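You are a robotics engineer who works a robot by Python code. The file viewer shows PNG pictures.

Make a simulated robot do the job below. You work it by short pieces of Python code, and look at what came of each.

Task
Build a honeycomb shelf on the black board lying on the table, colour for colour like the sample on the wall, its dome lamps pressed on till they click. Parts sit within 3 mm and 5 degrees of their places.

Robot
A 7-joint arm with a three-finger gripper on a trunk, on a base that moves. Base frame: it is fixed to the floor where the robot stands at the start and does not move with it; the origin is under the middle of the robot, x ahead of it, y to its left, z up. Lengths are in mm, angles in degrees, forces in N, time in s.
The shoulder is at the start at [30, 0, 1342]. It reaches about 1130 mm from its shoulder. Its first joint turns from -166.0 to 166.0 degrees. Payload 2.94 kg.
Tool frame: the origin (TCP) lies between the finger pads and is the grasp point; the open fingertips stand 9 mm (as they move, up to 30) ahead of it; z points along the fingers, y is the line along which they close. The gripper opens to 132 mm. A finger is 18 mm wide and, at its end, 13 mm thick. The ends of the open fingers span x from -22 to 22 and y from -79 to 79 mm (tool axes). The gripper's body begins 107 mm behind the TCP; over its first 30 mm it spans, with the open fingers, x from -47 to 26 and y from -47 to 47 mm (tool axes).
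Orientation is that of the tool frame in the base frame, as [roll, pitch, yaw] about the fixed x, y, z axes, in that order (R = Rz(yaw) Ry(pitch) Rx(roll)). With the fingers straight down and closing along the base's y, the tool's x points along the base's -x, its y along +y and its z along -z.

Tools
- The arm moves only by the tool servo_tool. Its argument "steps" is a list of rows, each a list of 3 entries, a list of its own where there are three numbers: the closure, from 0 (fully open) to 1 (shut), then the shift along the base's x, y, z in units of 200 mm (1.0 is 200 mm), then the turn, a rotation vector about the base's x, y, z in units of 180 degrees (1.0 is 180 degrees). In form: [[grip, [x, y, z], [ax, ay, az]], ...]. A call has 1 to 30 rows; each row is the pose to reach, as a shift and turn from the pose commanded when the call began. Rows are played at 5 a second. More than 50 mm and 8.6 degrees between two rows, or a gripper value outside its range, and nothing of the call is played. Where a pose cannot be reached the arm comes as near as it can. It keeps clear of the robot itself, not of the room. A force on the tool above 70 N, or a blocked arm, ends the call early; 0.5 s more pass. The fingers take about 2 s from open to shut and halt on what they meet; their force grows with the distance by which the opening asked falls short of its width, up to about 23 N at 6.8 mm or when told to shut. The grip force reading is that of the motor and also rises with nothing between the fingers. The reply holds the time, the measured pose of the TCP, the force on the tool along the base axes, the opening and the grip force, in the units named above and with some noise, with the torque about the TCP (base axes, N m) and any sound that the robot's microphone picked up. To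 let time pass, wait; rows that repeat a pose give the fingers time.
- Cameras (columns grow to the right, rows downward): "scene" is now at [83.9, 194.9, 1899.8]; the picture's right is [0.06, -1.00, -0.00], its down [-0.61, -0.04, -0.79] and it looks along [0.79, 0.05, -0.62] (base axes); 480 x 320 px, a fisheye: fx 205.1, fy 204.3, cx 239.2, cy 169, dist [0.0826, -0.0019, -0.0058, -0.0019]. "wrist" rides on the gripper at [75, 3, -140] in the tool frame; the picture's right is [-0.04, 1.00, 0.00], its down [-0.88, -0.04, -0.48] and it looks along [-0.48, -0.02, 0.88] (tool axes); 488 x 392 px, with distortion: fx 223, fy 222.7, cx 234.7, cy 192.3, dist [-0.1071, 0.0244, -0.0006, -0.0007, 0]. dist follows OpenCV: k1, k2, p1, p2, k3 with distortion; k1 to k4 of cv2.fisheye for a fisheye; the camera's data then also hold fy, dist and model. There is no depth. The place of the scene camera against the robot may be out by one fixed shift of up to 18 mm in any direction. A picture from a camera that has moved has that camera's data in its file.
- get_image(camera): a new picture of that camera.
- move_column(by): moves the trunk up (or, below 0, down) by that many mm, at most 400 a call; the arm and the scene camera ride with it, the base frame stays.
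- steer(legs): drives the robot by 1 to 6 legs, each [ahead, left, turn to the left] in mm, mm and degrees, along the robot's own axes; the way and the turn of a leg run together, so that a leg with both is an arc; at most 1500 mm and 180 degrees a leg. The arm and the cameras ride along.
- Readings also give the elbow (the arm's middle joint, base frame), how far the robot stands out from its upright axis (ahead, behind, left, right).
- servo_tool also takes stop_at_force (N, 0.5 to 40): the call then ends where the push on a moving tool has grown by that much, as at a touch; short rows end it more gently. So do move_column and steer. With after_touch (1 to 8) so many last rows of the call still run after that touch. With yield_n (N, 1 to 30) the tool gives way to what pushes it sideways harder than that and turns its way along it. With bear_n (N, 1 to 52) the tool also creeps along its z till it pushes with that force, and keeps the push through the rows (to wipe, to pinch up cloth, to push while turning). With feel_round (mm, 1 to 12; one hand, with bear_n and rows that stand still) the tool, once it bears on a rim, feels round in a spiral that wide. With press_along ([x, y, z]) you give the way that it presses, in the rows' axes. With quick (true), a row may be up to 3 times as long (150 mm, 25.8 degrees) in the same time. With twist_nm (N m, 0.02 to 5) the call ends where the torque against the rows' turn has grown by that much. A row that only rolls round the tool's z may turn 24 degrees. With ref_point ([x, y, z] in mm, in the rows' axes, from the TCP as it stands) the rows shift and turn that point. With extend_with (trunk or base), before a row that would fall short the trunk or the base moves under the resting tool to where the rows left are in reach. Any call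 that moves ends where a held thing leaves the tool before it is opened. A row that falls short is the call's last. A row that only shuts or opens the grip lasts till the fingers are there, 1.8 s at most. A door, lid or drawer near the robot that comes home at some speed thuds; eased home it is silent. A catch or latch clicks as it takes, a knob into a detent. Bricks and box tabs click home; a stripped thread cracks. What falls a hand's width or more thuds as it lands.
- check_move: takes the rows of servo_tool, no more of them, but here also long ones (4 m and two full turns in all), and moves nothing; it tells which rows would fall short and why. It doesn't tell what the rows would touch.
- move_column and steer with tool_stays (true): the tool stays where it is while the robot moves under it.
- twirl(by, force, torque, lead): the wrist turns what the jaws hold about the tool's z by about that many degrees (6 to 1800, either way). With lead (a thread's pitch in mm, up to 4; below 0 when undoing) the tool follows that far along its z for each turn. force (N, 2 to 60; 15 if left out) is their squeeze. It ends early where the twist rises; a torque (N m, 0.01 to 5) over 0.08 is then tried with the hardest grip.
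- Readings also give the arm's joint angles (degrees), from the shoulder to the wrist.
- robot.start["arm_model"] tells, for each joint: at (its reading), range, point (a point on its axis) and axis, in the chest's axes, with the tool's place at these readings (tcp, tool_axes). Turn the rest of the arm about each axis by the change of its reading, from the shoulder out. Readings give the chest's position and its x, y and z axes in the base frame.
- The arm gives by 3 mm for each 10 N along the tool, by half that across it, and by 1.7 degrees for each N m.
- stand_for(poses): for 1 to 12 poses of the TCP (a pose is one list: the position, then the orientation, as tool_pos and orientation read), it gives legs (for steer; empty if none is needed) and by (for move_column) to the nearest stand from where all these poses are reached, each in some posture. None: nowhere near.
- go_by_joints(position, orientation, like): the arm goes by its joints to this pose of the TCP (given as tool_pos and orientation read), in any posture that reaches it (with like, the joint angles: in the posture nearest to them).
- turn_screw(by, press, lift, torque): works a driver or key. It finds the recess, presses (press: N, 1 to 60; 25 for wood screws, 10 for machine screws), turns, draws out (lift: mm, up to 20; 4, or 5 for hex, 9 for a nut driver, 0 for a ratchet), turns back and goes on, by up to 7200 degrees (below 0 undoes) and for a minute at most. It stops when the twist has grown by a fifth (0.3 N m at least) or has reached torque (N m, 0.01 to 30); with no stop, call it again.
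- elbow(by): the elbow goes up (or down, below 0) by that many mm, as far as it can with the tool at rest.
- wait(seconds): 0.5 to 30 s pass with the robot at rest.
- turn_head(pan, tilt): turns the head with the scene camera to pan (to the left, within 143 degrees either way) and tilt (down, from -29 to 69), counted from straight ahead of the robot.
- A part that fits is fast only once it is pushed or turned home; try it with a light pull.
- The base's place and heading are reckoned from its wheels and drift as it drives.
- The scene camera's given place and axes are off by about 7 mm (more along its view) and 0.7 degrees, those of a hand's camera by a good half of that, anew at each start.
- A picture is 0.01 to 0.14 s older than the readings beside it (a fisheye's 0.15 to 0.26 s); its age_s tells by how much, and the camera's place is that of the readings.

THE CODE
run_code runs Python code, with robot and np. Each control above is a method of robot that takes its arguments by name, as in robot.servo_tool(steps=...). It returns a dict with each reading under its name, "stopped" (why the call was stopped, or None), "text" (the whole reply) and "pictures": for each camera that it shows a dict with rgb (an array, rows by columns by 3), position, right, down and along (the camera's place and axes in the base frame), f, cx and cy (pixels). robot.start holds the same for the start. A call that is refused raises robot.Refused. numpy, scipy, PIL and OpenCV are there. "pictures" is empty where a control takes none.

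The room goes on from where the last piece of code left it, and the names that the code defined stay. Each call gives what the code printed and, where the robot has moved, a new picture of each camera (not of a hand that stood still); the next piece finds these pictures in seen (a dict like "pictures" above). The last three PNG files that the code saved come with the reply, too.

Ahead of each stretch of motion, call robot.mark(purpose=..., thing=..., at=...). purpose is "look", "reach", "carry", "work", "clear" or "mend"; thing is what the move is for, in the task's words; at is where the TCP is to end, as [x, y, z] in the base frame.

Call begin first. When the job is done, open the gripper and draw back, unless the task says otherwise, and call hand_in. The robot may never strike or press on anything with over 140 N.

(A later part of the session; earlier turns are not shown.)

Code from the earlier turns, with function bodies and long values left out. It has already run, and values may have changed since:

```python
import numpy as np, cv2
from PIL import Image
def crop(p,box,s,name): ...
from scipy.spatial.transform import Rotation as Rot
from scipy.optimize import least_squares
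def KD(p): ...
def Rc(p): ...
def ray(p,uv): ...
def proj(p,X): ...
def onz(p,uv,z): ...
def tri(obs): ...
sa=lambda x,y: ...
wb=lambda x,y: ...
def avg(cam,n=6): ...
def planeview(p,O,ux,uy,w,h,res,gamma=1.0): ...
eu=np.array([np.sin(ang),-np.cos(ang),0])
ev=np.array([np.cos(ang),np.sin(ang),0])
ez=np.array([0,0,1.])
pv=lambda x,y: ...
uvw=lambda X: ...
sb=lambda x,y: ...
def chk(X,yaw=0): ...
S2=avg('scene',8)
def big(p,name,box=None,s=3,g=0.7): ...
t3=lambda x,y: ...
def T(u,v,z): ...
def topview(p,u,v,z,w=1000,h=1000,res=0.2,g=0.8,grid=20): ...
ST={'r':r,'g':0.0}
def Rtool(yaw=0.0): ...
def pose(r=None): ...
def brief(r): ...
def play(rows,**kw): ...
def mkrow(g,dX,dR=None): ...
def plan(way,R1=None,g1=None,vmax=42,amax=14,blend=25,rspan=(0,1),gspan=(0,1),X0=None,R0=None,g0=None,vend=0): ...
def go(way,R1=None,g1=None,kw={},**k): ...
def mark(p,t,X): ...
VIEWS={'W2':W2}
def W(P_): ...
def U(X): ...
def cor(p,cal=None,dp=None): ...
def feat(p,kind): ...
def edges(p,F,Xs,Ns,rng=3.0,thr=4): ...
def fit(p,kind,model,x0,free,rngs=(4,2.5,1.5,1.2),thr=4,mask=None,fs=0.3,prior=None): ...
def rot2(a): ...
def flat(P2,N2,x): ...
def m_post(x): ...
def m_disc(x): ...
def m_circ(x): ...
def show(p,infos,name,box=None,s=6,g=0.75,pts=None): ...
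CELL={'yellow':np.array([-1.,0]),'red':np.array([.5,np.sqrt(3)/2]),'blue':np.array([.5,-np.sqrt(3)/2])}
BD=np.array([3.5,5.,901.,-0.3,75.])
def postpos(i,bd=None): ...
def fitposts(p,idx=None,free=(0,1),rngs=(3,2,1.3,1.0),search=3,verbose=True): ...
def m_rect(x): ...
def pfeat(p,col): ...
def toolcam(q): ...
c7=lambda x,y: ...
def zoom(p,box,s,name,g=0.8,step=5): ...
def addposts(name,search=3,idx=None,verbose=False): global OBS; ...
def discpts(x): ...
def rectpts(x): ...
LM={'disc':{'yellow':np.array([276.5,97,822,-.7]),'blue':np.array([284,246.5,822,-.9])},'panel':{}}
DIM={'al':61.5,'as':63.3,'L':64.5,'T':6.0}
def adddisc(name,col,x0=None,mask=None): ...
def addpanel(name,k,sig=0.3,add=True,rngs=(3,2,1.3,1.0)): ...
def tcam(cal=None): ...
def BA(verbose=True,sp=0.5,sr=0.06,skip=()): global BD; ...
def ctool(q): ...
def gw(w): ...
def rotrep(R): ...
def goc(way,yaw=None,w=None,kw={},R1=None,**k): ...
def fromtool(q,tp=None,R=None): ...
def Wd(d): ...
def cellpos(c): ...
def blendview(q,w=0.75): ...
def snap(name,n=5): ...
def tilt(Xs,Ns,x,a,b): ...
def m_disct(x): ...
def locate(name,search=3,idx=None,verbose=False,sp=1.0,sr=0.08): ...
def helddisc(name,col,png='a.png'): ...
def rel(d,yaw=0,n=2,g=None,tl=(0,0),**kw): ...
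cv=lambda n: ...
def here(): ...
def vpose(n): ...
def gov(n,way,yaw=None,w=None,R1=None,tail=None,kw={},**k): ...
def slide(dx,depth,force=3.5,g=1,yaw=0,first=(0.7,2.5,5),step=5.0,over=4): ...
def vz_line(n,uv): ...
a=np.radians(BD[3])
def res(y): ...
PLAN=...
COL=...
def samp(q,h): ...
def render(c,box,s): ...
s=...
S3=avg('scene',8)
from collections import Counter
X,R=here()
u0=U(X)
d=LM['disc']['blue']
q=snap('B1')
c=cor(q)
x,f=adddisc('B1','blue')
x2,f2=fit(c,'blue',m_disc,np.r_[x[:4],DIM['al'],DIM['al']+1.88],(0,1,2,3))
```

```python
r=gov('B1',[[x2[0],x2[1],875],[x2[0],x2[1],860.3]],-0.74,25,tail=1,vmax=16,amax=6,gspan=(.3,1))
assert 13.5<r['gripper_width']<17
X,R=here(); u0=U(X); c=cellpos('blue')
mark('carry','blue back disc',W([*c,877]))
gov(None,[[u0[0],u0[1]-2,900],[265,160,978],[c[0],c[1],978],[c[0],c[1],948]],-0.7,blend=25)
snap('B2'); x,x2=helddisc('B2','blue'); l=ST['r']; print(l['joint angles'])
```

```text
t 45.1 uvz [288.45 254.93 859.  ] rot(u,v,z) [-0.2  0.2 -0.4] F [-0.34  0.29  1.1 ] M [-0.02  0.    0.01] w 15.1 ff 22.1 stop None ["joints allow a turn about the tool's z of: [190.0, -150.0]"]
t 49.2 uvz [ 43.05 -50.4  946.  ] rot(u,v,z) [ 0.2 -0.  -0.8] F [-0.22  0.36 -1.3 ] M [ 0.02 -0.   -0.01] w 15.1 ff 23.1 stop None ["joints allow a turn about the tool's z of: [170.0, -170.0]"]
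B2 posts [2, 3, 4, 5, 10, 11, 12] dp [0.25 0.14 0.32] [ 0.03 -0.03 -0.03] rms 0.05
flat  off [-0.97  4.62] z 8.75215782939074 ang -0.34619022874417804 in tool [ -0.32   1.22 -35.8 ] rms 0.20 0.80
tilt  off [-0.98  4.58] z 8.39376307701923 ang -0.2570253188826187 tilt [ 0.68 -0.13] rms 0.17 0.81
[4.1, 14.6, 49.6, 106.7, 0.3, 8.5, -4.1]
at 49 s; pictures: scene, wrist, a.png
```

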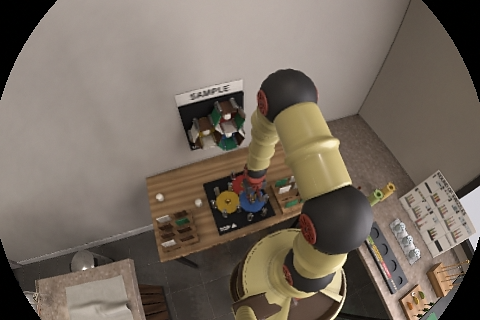

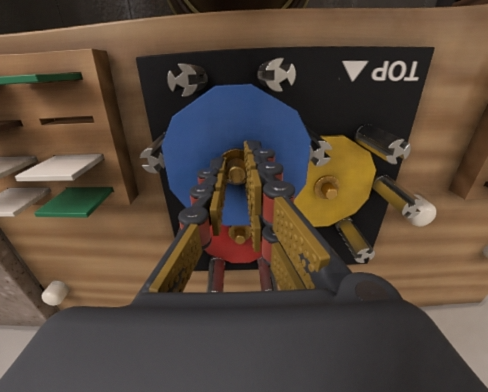

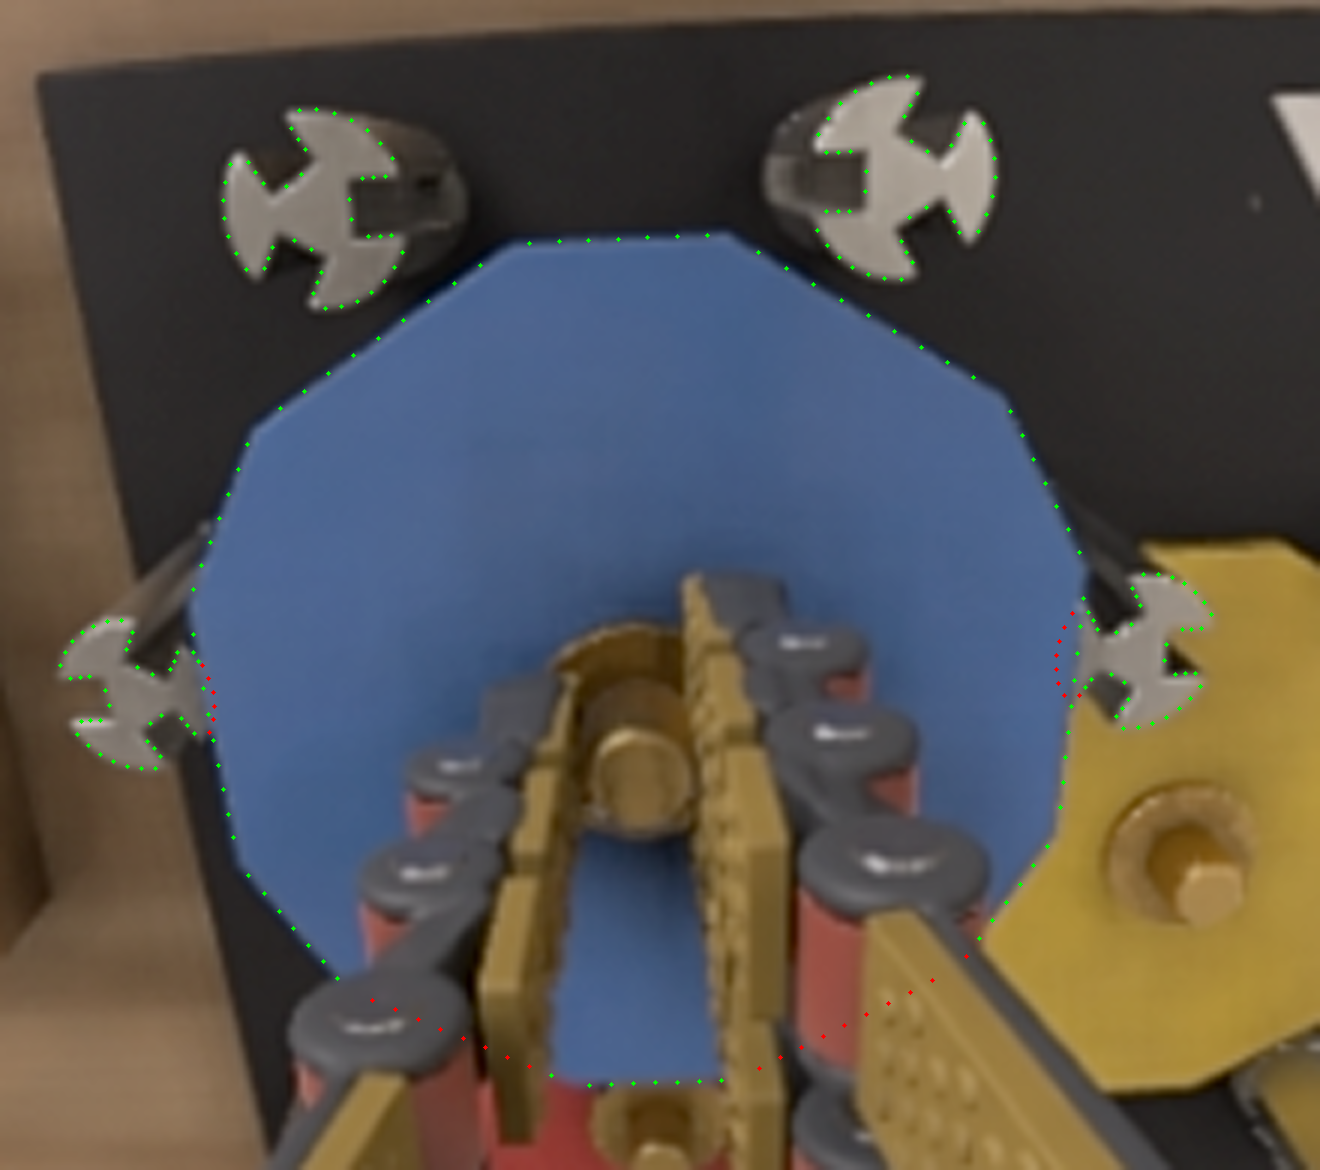

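```python
cp=cellpos('blue'); xm=(x+x2)/2
rel([cp[0]-xm[0],(cp[1]-xm[1])*0.85,BD[2]+6.3-xm[2]],BD[3]-xm[3],n=3)
snap('B3'); x,x2=helddisc('B3','blue'); l=ST['r']; print(l['joint angles'])
```

```text
t 50.1 uvz [ 44.59 -56.15 945.3 ] rot(u,v,z) [ 0.2 -0.  -0.8] F [-0.1   0.44 -0.9 ] M [-0.02  0.01  0.01] w 15.1 ff 22.9 stop None ["joints allow a turn about the tool's z of: [170.0, -330.0]"]
B3 posts [2, 3, 4, 5, 10, 11, 12] dp [ 0.01 -0.   -0.22] [ 0.04 -0.04 -0.  ] rms 0.05
flat  off [ 0.36 -0.68] z 6.646714919591773 ang -0.27203558397277705 in tool [ -0.37   1.28 -35.86] rms 0.24 0.81
tilt  off [ 0.35 -0.74] z 6.307877897552885 ang -0.2437112394357196 tilt [ 0.76 -0.11] rms 0.19 0.81
[4.3, 14.5, 50.0, 107.1, 0.2, 7.9, -4.2]
at 50 s; pictures: scene, wrist, a.png
```

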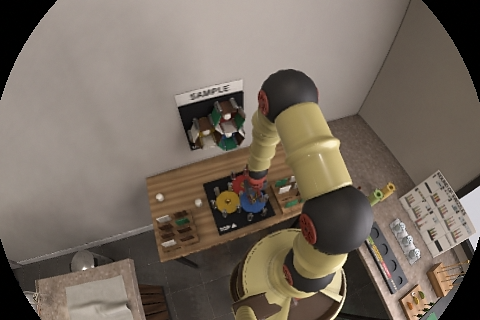

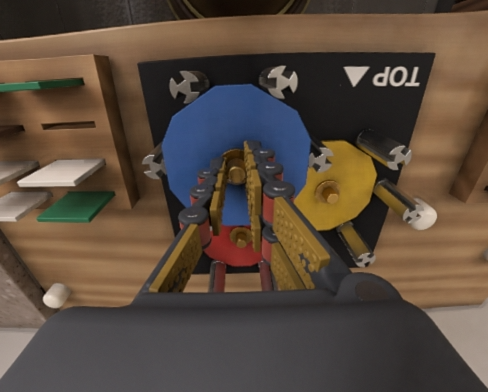

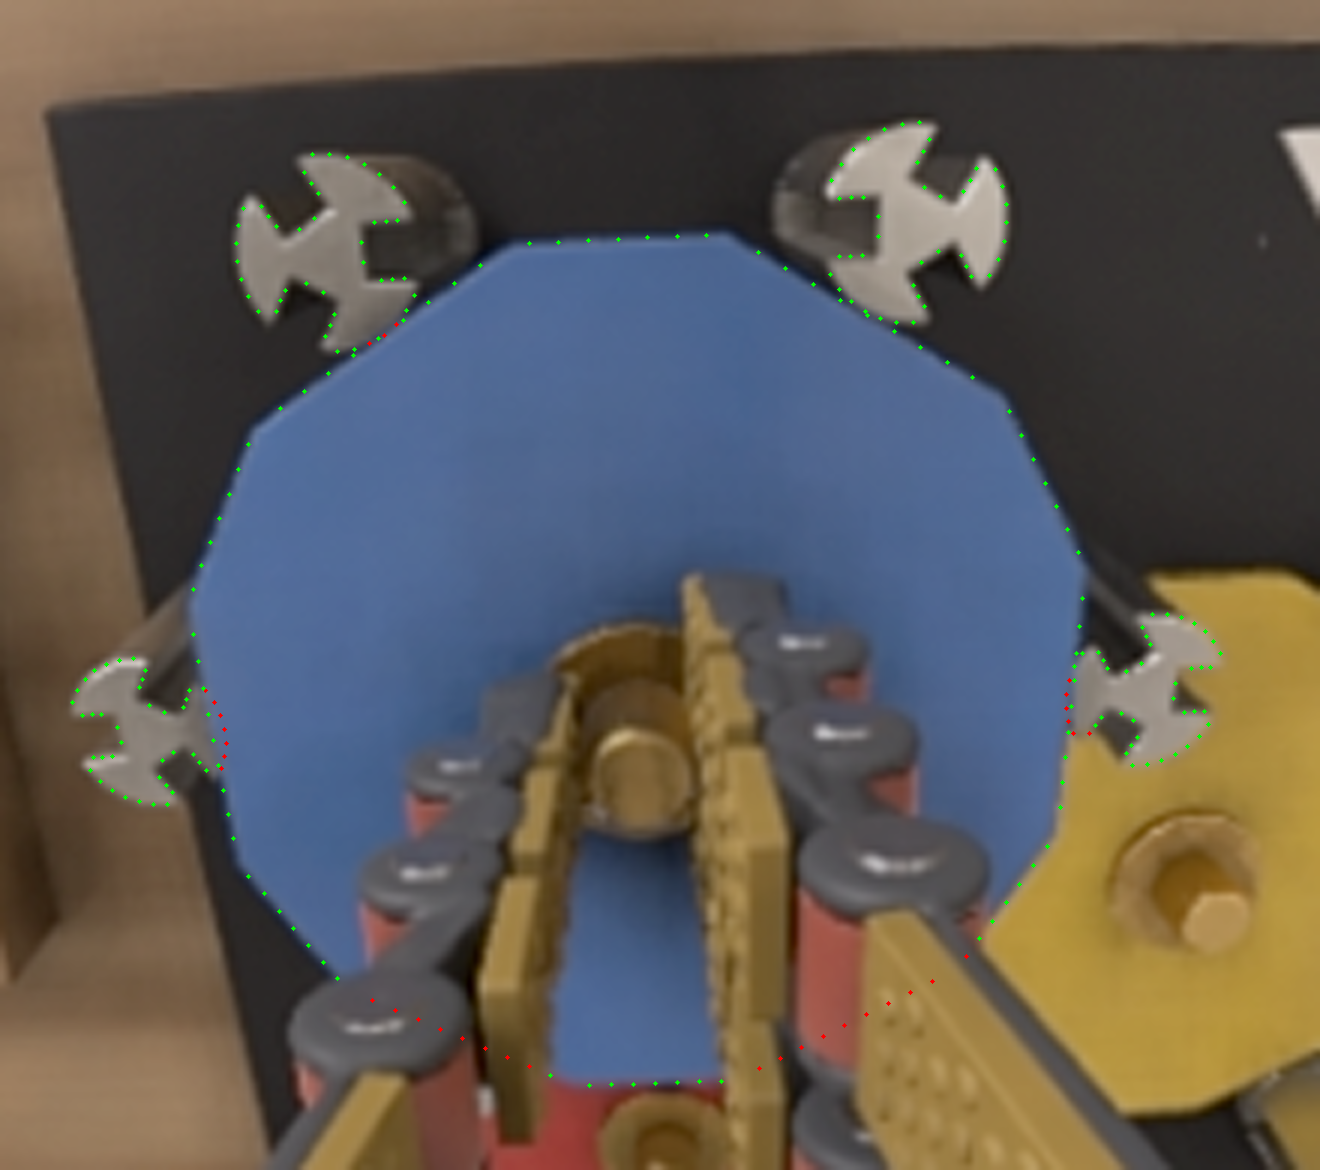

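```python
slide([-0.25,0.45],67.3,yaw=0.2,first=(0.8,2.5,5))
snap('B4'); x,x2=helddisc('B4','blue'); big(VIEWS['B4'],'b.png')
```

```text
t 52.8 uvz [ 44.98 -55.84 911.9 ] rot(u,v,z) [ 0.3 -0.1 -0.3] F [-0.24  1.09 -1.  ] M [ 0.03 -0.03  0.03] w 14.9 ff 22.8 stop stopped in row 11: the force on the tool changed by as much as was asked; the commanded pose now lies on the row's line, as far along as the tool got ["joints allow a turn about the tool's z of: [170.0, -330.0]", "stopped in row 11: the force on the tool changed by as much as was asked; the commanded pose now lies on the row's line, as far along as the tool got"]
B4 posts [3, 4, 5, 10, 11, 12] dp [ 0.13 -0.17 -0.61] [ 0.03 -0.01  0.04] rms 0.04
flat  off [ 0.23 -0.86] z -26.94802922345366 ang 0.3397764870353018 in tool [ -0.43   0.88 -36.01] rms 0.27 0.76
tilt  off [ 0.16 -0.95] z -27.2149246022052 ang 0.2613742640606679 tilt [ 0.5  -0.27] rms 0.22 0.73
at 53 s; pictures: scene, wrist, a.png, b.png
```

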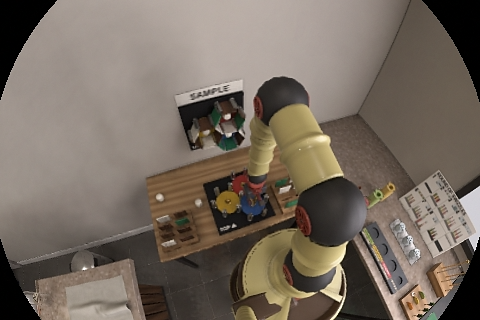

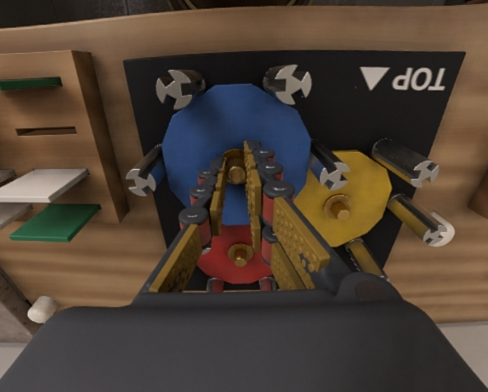

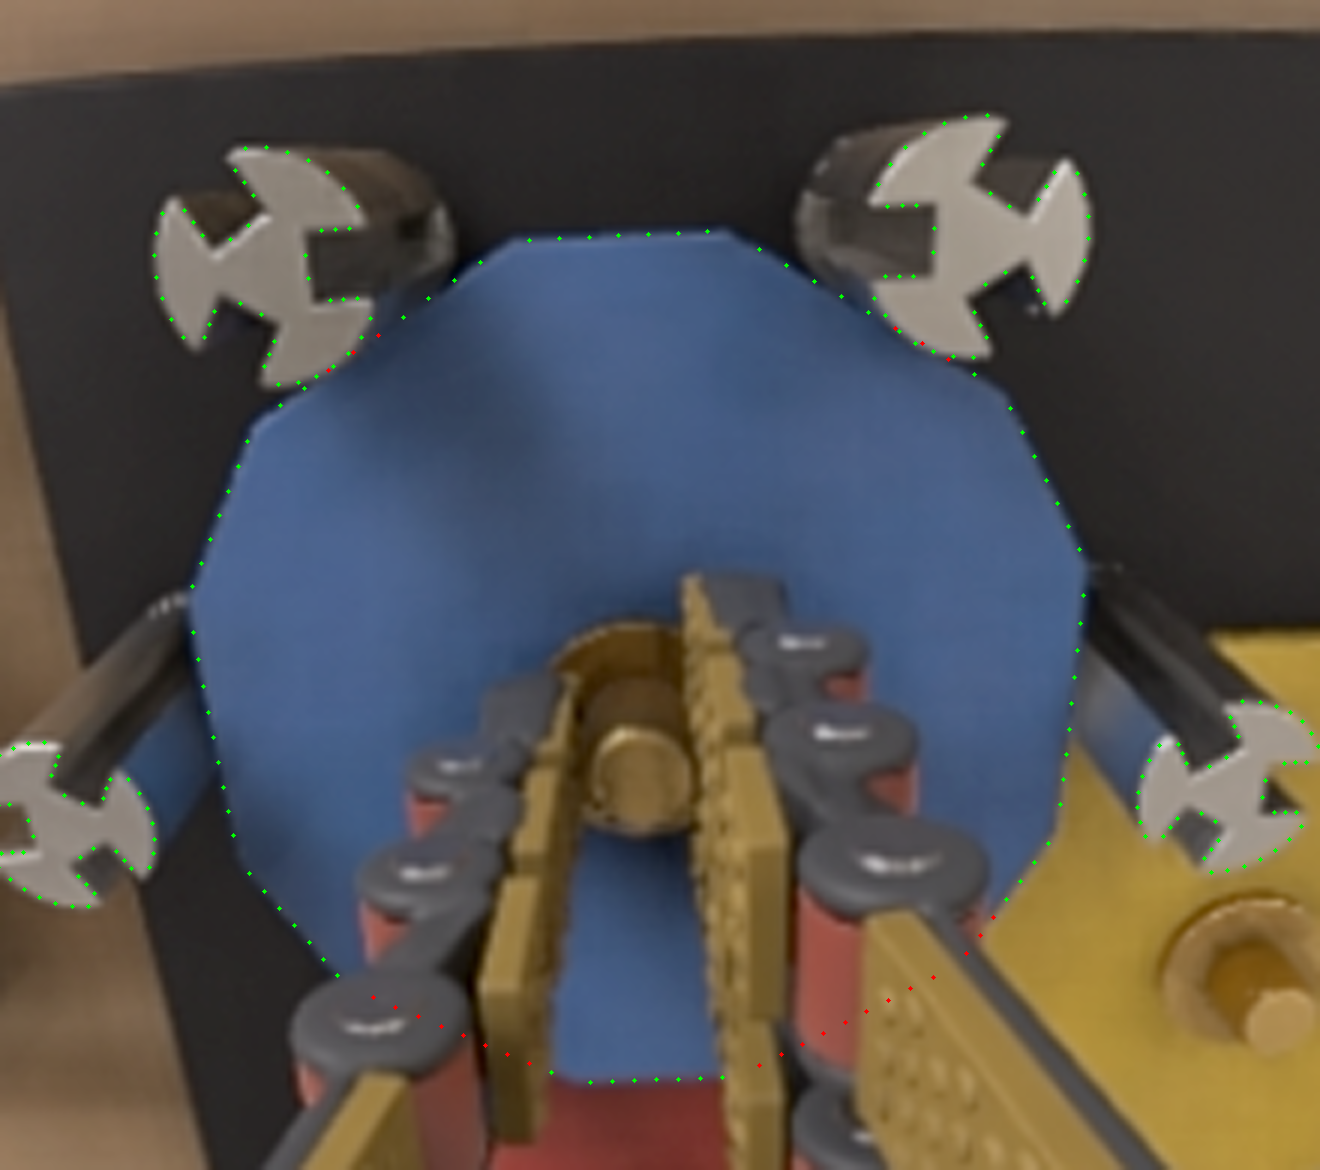

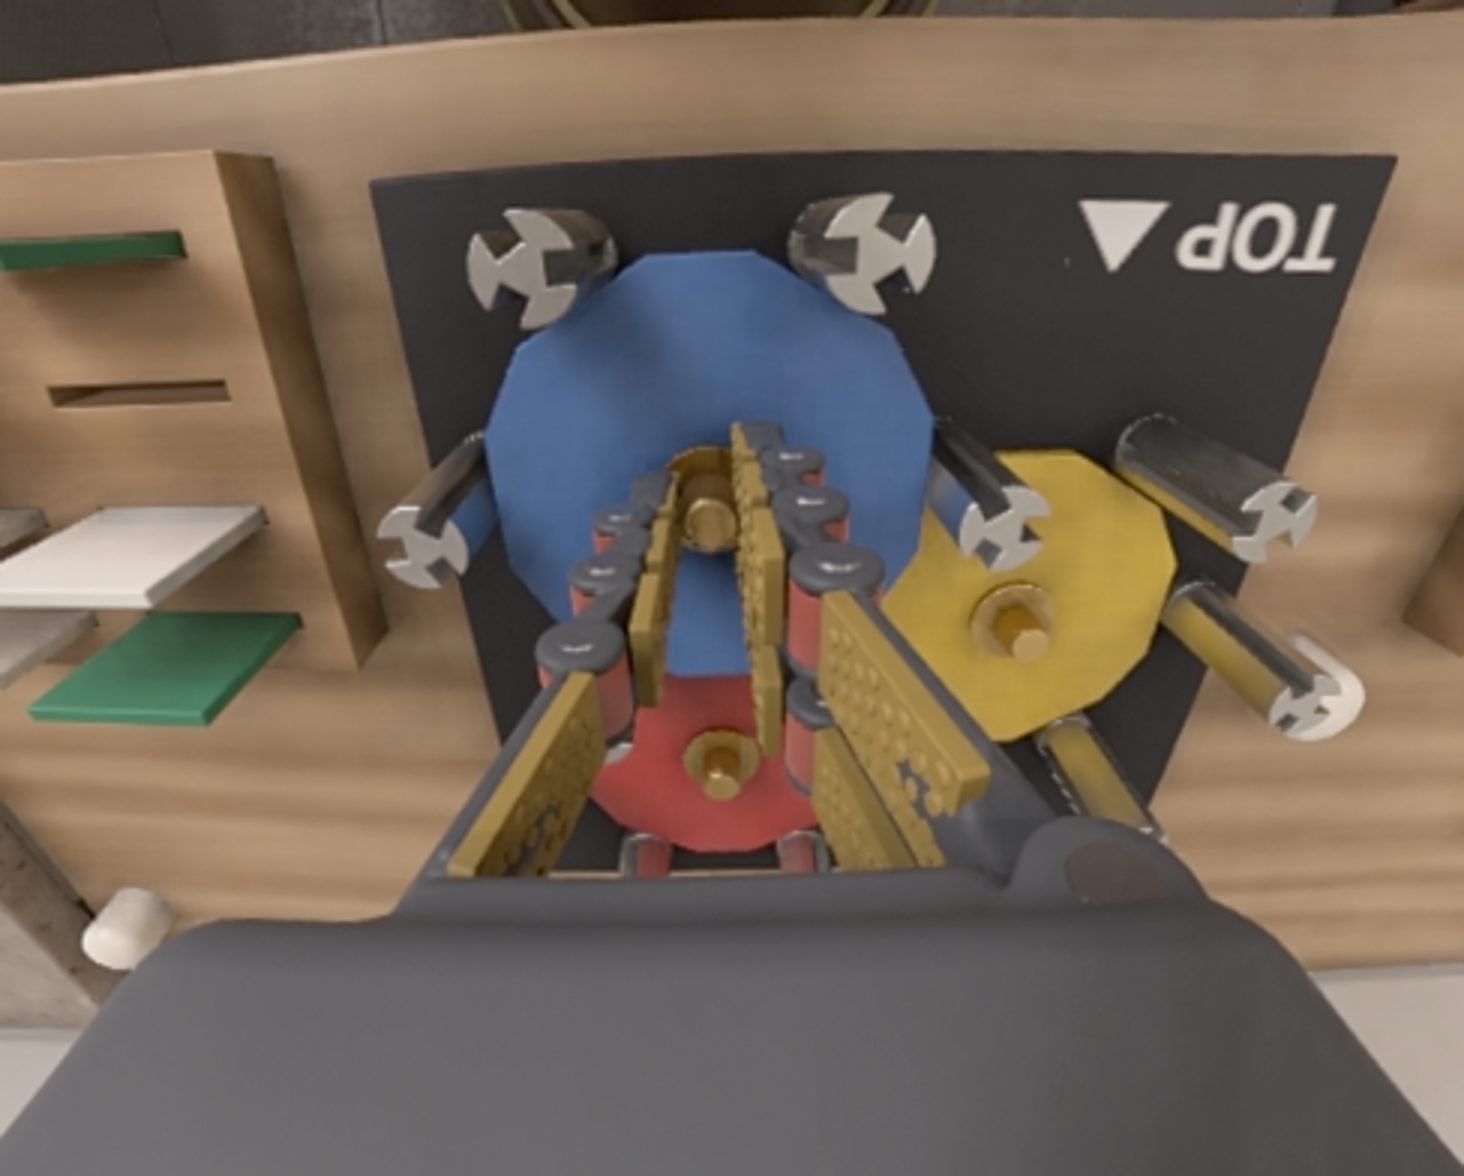

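```python
slide([-0.15,1.0],33.7,force=5,first=(2,6,11))
snap('B5'); x,x2=helddisc('B5','blue'); big(VIEWS['B5'],'b.png')
```

```text
t 55.6 uvz [ 45.24 -56.01 877.6 ] rot(u,v,z) [ 0.3 -0.1 -0.3] F [-0.17  1.38 -1.3 ] M [0.04 0.02 0.  ] w 14.9 ff 23.0 stop stopped in row 12: the force on the tool changed by as much as was asked; the commanded pose now lies on the row's line, as far along as the tool got ["joints allow a turn about the tool's z of: [340.0, -330.0]", "stopped in row 12: the force on the tool changed by as much as was asked; the commanded pose now lies on the row's line, as far along as the tool got"]
B5 posts [3, 4, 5, 10, 11, 12] dp [-0.05  0.08 -0.24] [ 0.04 -0.01  0.  ] rms 0.07
flat  off [ 0.17 -0.85] z -60.67082868064597 ang 0.23119698940572792 in tool [ -0.51   0.87 -35.82] rms 0.23 0.73
tilt  off [ 0.25 -0.93] z -60.88687002727556 ang 0.27802681560023573 tilt [0.56 0.22] rms 0.20 0.73
at 56 s; pictures: scene, wrist, a.png, b.png
```

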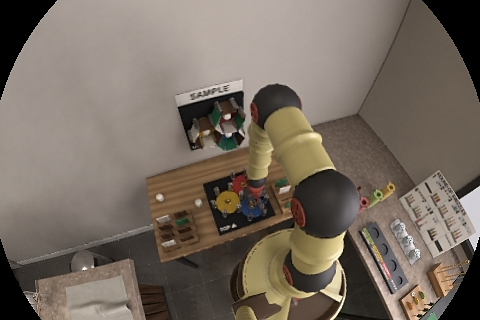

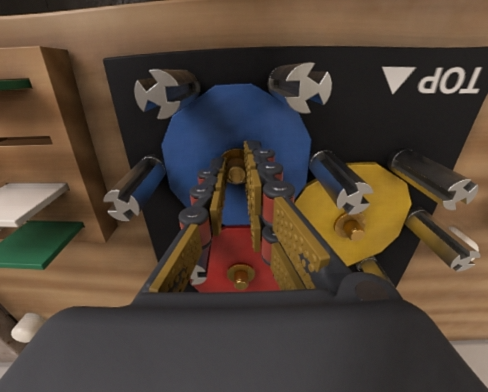

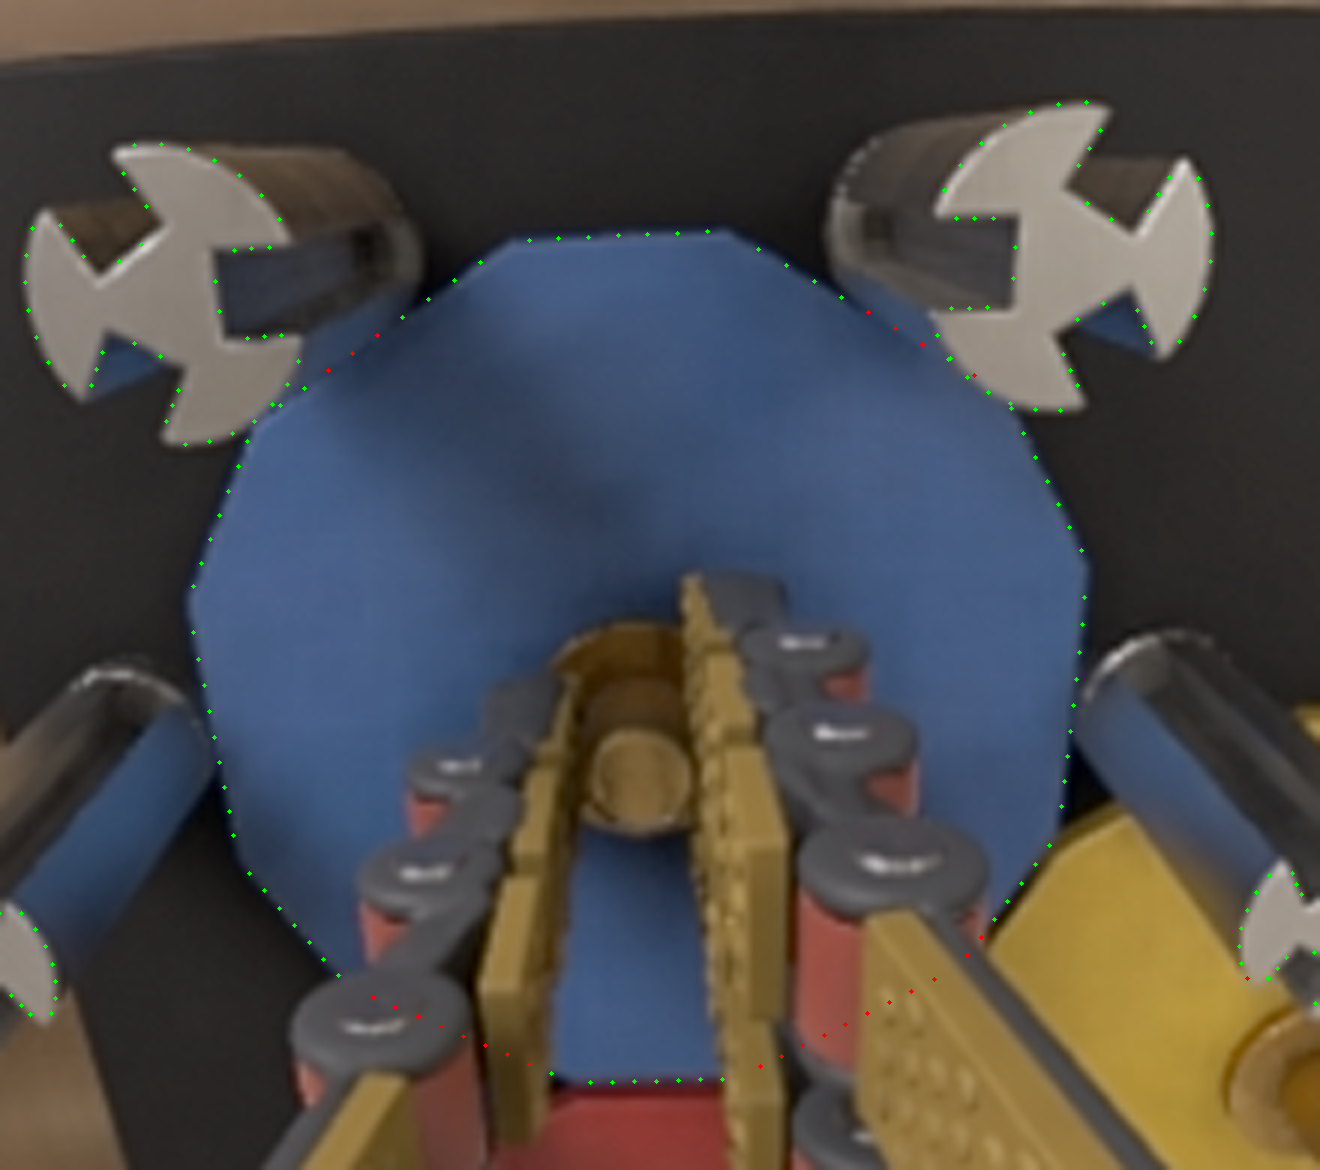

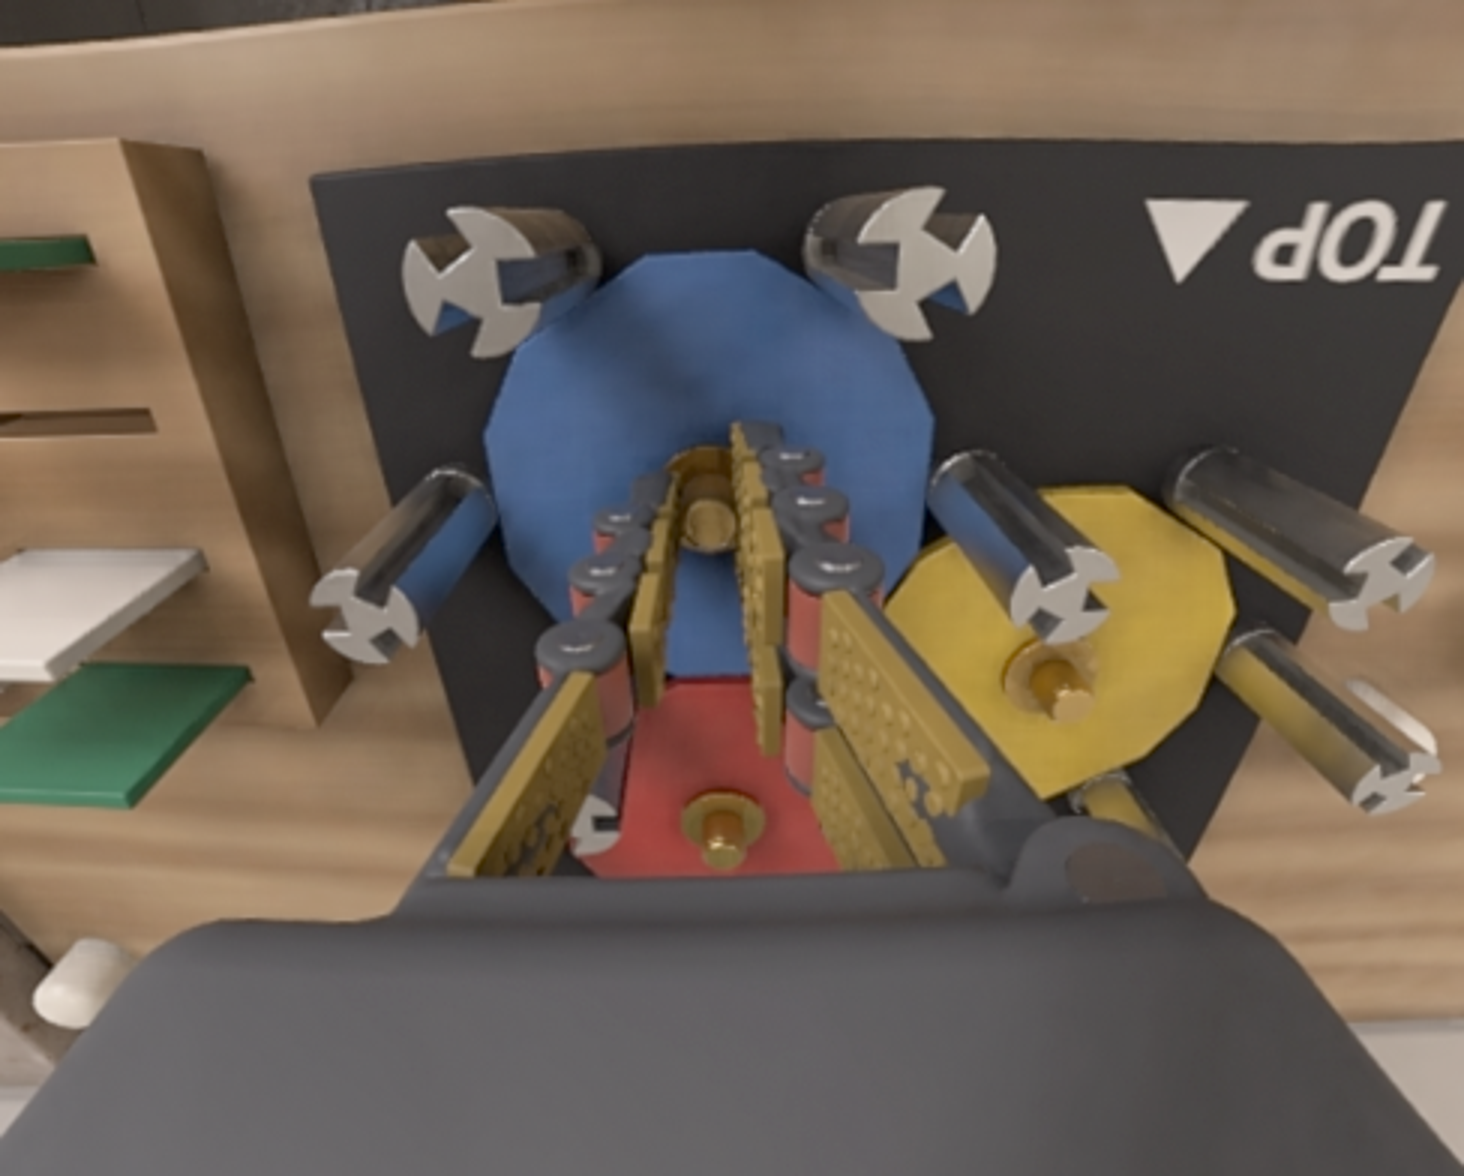

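```python
def lampmodel(c,tiltp=False):
    C=c['position']
    def m(x): # u,v,zbottom,H,R,r,(rb)
        O=W(x[:3]); H,R,r=x[3:6]; ax=ez if len(x)<8 else Rot.from_rotvec(x[6]*eu+x[7]*ev,degrees=True).apply(ez)
        d=O+ax*H/2-C; d/=np.linalg.norm(d); a=np.cross(d,ax); a/=np.linalg.norm(a); b=np.cross(a,d)
        def sup(mm,top):
            mz=mm@ax; mh=mm-np.outer(mz,ax); mh/=np.linalg.norm(mh,axis=1)[:,None]
            return O+(R-r)*mh+ax*(H-r)+r*mm if top else O+R*mh
        out=[];nn=[]
        for top,th in ((1,np.radians(np.linspace(8,172,28))),(0,np.radians(np.linspace(190,350,16)))):
            m0=np.outer(np.cos(th),a)+np.outer(np.sin(th),b); mm=m0.copy()
            for _ in range(5):
                X=sup(mm,top); e=X-C; k=-(m0*e).sum(1)/(e@d); mm=m0+k[:,None]*d; mm/=np.linalg.norm(mm,axis=1)[:,None]
            X=sup(mm,top); alt=sup(mm,1-top); sw=((alt-X)*mm).sum(1)>0; X[sw]=alt[sw]
            out.append(X); nn.append(mm)
        X=np.vstack(out); n=np.vstack(nn); t=np.cross(n,X-C); t/=np.linalg.norm(t,axis=1)[:,None]
        return X,{'n':n,'t':t}
    return m
LAMP={}
for k,obs in {'M':[('R1',t3(432,292)),('Y4',t3(1060,518)),('R2',(101,104))],'L':[('R1',t3(976,543)),('Y4',t3(1375,687)),('R2',(352,211))],'R':[('B1',t3(288,412)),('Y2',t3(366,818)),('W2',t3(567,644))]}.items():
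    X,e=tri([(cv(n),uv) for n,uv in obs]); print(k,U(X),np.round(e,1)); LAMP[k]=U(X)[:2]
ims=[]
for k,n in (('M','R2'),('M','R1'),('M','Y4'),('L','R2'),('L','Y4'),('R','B1'),('R','Y2')):
    c=cv(n); F=feat(c,'b')-0.45*feat(c,'r')
    x,f=fit(c,F,lampmodel(c),[*LAMP[k],819,42,19,12],(0,1,3,4,5),rngs=(6,4,2.5,1.5),thr=2); print(k,n,x,'%.2f %.2f'%(f['rms'],f['frac']))
    m=f['uv'].mean(0).astype(int); show(c,[f],'t.png',(max(0,m[0]-45),m[1]-40,max(0,m[0]-45)+90,m[1]+40),4); ims.append(np.array(Image.open('t.png').resize((360,320))))
Image.fromarray(np.vstack([np.hstack(ims[:4]),np.hstack(ims[4:]+ims[:1])])).save('t.png')
```

```text
M [-217.92   64.43  834.55] [1.1 0.2 1.5]
L [-419.39  170.96  835.41] [0.2 0.1 0.2]
R [419.07 227.55 834.7 ] [0.4 0.2 0.2]
M R2 [-218.86   65.12  819.     33.55   18.79    8.9 ] 0.14 1.00
M R1 [-217.14   64.48  819.     33.81   19.09    9.77] 0.10 1.00
M Y4 [-219.29   66.47  819.     32.06   19.09   10.86] 0.15 0.84
L R2 [-419.89  172.48  819.     33.77   18.86    9.49] 0.13 0.98
L Y4 [-419.54  172.42  819.     33.87   18.45    8.22] 0.18 0.93
R B1 [418.93 228.04 819.    32.88  18.93   7.78] 0.15 1.00
R Y2 [419.74 228.09 819.    33.91  18.86   8.56] 0.15 0.98
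at 56 s; pictures: t.png
```

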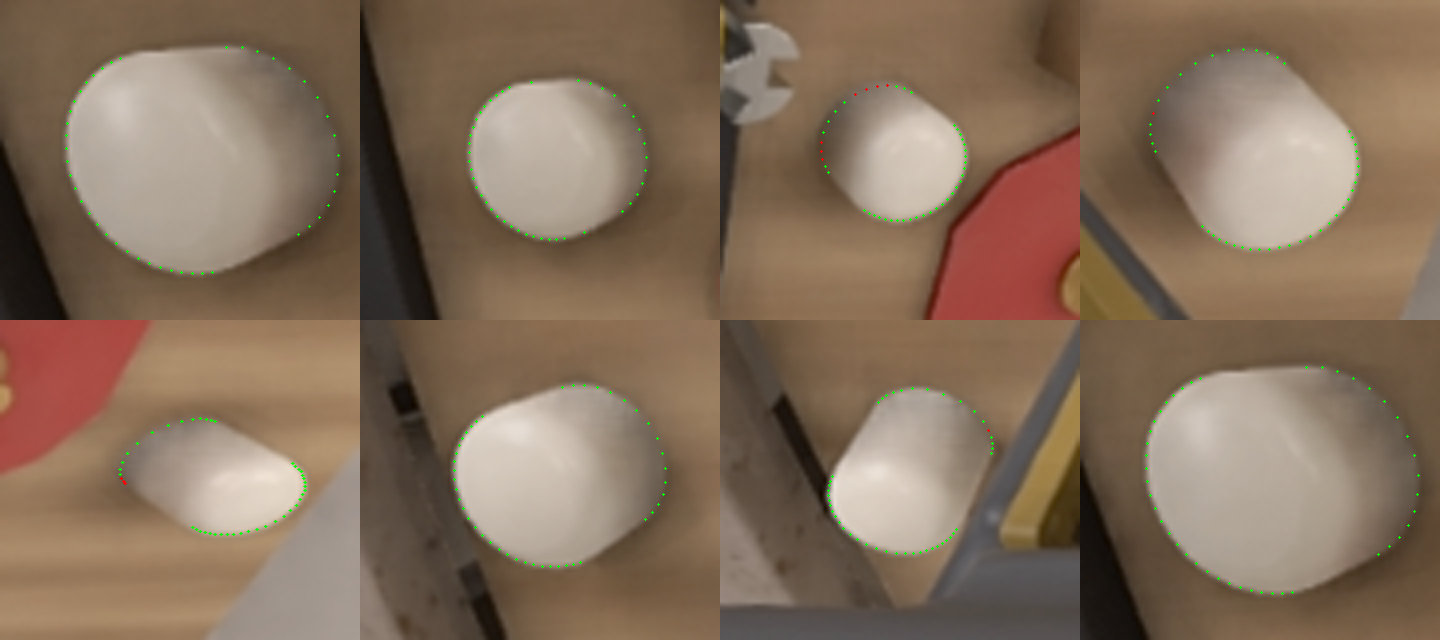

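```python
def res(y):
    out=[]
    for n,uv in [('B1',t3(3,222)),('B1',t3(238,694)),('Y2',t3(3,345)),('Y2',t3(300,915)),('Y1',t3(55,0)),('Y1',t3(378,843)),('W2',t3(372,0)),('W2',t3(522,743))]:
        o,d=vz_line(n,uv); t=(y[1]-o[2])/d[2]; q=o+t*d; out.append(q[0]+np.tan(np.radians(BD[3]))*(q[1]-228)-y[0])
    return out
s=least_squares(res,[470,870]); print('counter edge u,z',s.x,s.fun)
LAMP={'M':np.array([-217.9,64.7]),'L':np.array([-419.7,172.4]),'R':np.array([419.3,228.1])}
X,R=here()
for k,yaw in (('R',0),('R',-60),('L',0),('M',0)):
    rows=[mkrow(.5,W([*LAMP[k],z])-X,Rtool(yaw)*R.inv()) for z in (960,853)]; print(k,yaw,robot.check_move(steps=rows)['text'])
tc=tcam(); 
for nm,uv,xx in (('knuckle3 single',t3(435,650),9),('knuckle2',t3(483,575),9),('knuckle1',t3(517,522),9),('knuckle3 pair',t3(997,560),22),('knuckle2',t3(942,500),22)):
    d=ray(tc,uv)[0]; print(nm,tc['position']+d*(xx-tc['position'][0])/d[0])
```

```text
counter edge u,z [476.82 837.34] [ 9.91  3.72 -7.04 -7.42  3.    2.09 -3.83 -0.43]
R 0 every row is in reach
R -60 every row is in reach
L 0 every row is in reach
M 0 every row is in reach
knuckle3 single [  9.   -45.26 -52.85]
knuckle2 [  9.   -44.88 -26.48]
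knuckle1 [  9.   -44.6   -0.31]
knuckle3 pair [ 22.    46.16 -52.5 ]
knuckle2 [ 22.    45.02 -27.84]
at 56 s; pictures: scene, wrist
```

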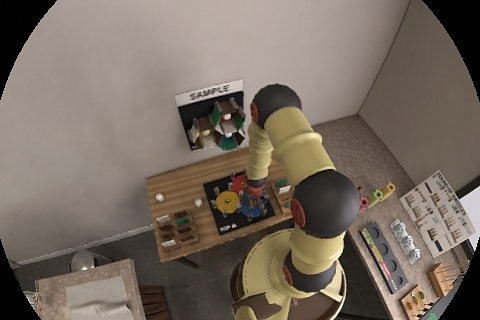

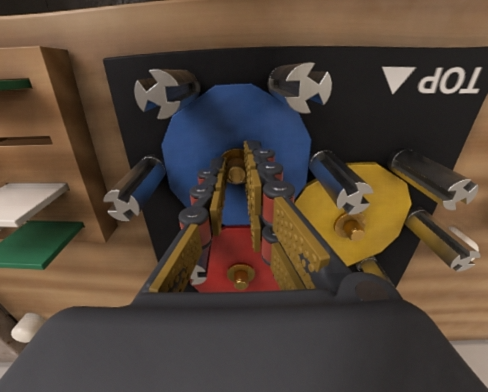

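```python
ims=[topview(cv(n),470,230,860,330,660,0.4,0.7,20) for n in ('B1','Y2','Y1','W2')]
Image.fromarray(np.hstack(ims)).save('a.png')
```

```text
at 56 s; pictures: a.png
```

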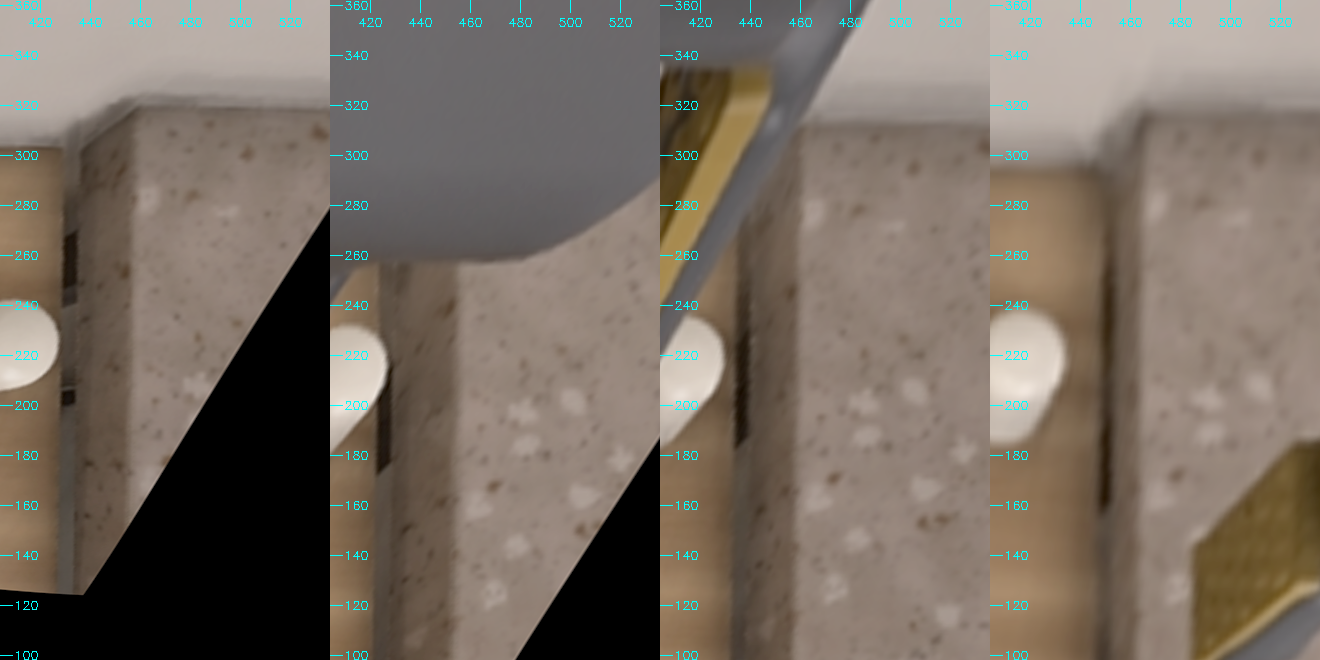

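```python
X,R=here(); u0=U(X); d=LAMP['R']
mark('clear','blue back disc',W([u0[0],u0[1],960]))
play([mkrow(gw(32),[0,0,0])])
mark('reach','dome lamp',W([d[0],d[1],854]))
gov(None,[[u0[0],u0[1],965],[d[0]-20,d[1]-20,965],[d[0],d[1],900]],-60,56,blend=30,rspan=(.15,.9),gspan=(.15,.6))
q=snap('LR1'); c=cor(q)
def lampfit(c,x0,free=(0,1),mask=None,rngs=(5,3,2,1.3)):
    F=feat(c,'b')-0.45*feat(c,'r'); x,f=fit(c,F,lampmodel(c),np.r_[x0,33.7,18.95,9.0],free,rngs=rngs,thr=2.5,mask=mask); print('lamp',x,'%.2f %.2f'%(f['rms'],f['frac'])); return x,f
x,f=lampfit(c,[*d,819]); print(U(q['X']),ST['r']['stands out']); show(c,[f],'a.png',(0,0,488,310),3)
```

```text
t 56.6 uvz [ 44.68 -56.18 877.1 ] rot(u,v,z) [ 0.2 -0.1 -0.3] F [0.75 0.53 0.3 ] M [-0.02  0.   -0.04] w 32.1 ff 0.0 stop None ['mean force: [0.77, 0.47, 0.09]', "joints allow a turn about the tool's z of: [340.0, -330.0]"]
t 61.2 uvz [421.57 226.61 898.6 ] rot(u,v,z) [ -0.07  -0.32 -60.1 ] F [ 0.87 -0.22  0.6 ] M [-0.   -0.01  0.  ] w 55.7 ff 0.0 stop None ["joints allow a turn about the tool's z of: [140.0, -200.0]"]
lamp [419.1  228.87 819.    33.7   18.95   9.  ] 0.14 1.00
[421.07 226.55 899.11] [765.0, 296.0, 270.0, 462.0]
at 61 s; pictures: scene, wrist, a.png
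```

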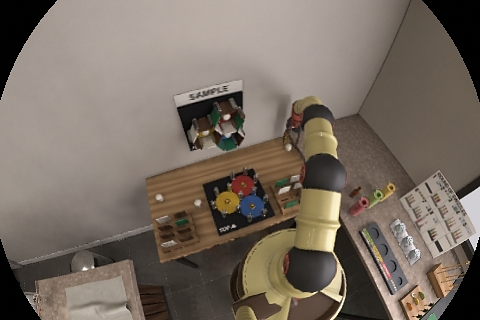

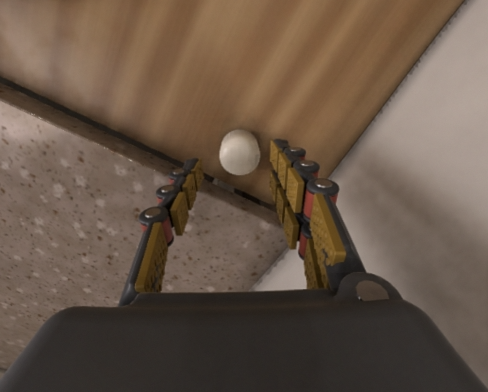

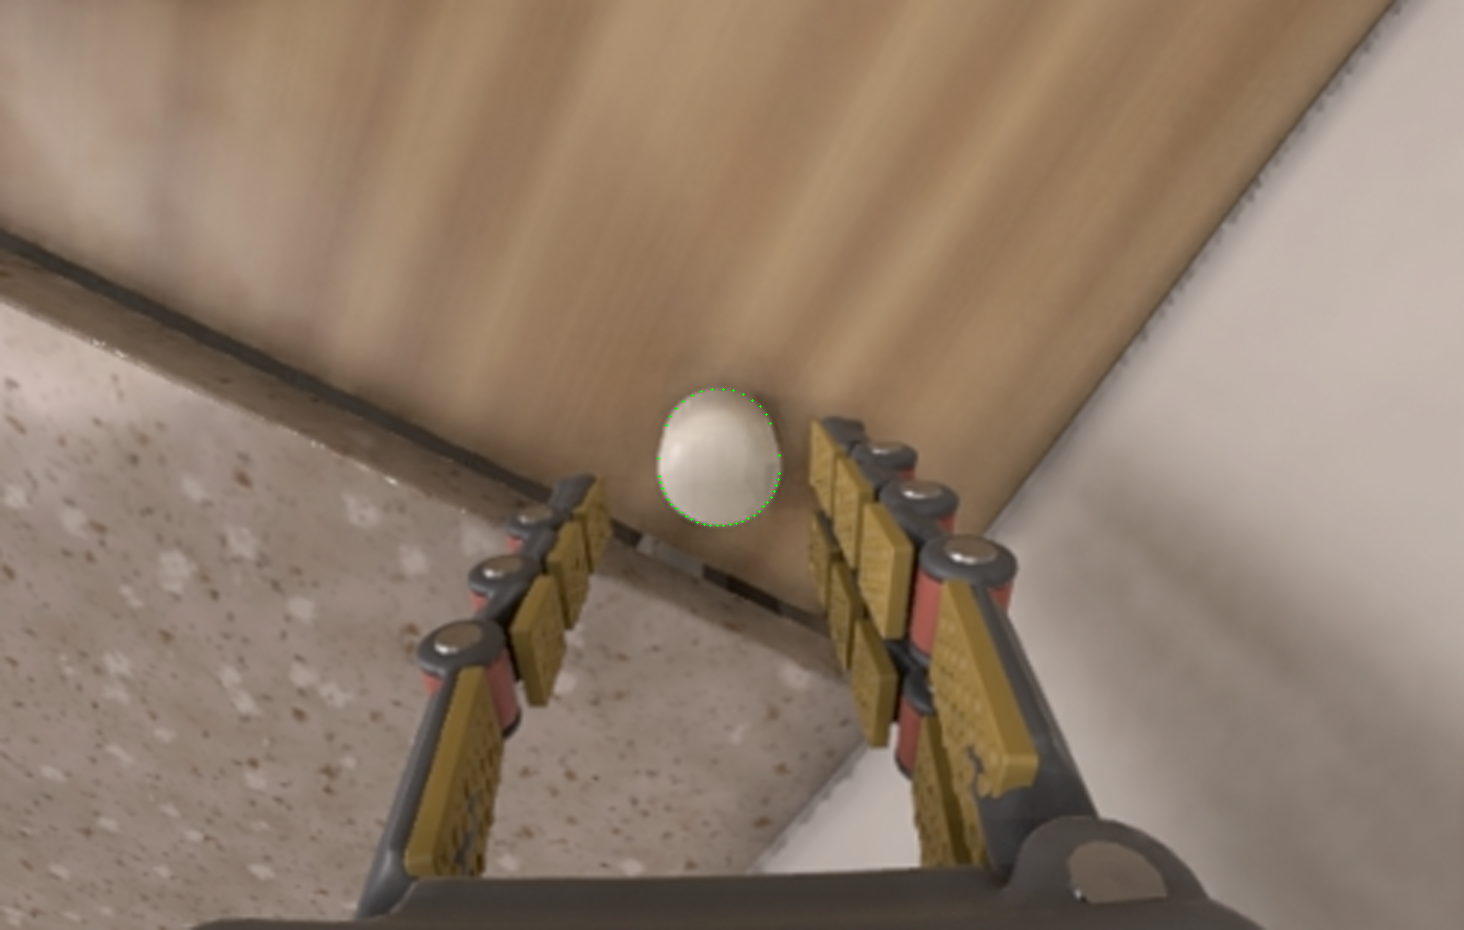

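```python
r=gov('LR1',[[x[0],x[1],878],[x[0],x[1],854]],-60,47,tail=1,vmax=16,amax=6,gspan=(.5,1))
q=snap('LR2'); c=cor(q)
def fingermask(q):
    a=q['rgb'].astype(float); yel=((a[...,0]+a[...,1])/2-1.35*a[...,2]>22)&(a[...,1]>0.76*a[...,0])
    return yel
x,f=lampfit(c,[*U(q['X'])[:2],819]); print(U(q['X'])); show(c,[f],'a.png',(180,110,300,220),10)
```

```text
t 63.7 uvz [417.58 230.4  855.5 ] rot(u,v,z) [  0.35   0.4  -60.  ] F [ 0.24 -0.27 -0.2 ] M [ 0.03 -0.01 -0.02] w 37.1 ff 22.8 stop None ["joints allow a turn about the tool's z of: [140.0, -200.0]"]
lamp [417.55 231.08 819.    33.7   18.95   9.  ] 0.18 0.95
[416.95 230.17 855.49]
at 64 s; pictures: scene, wrist, a.png
```

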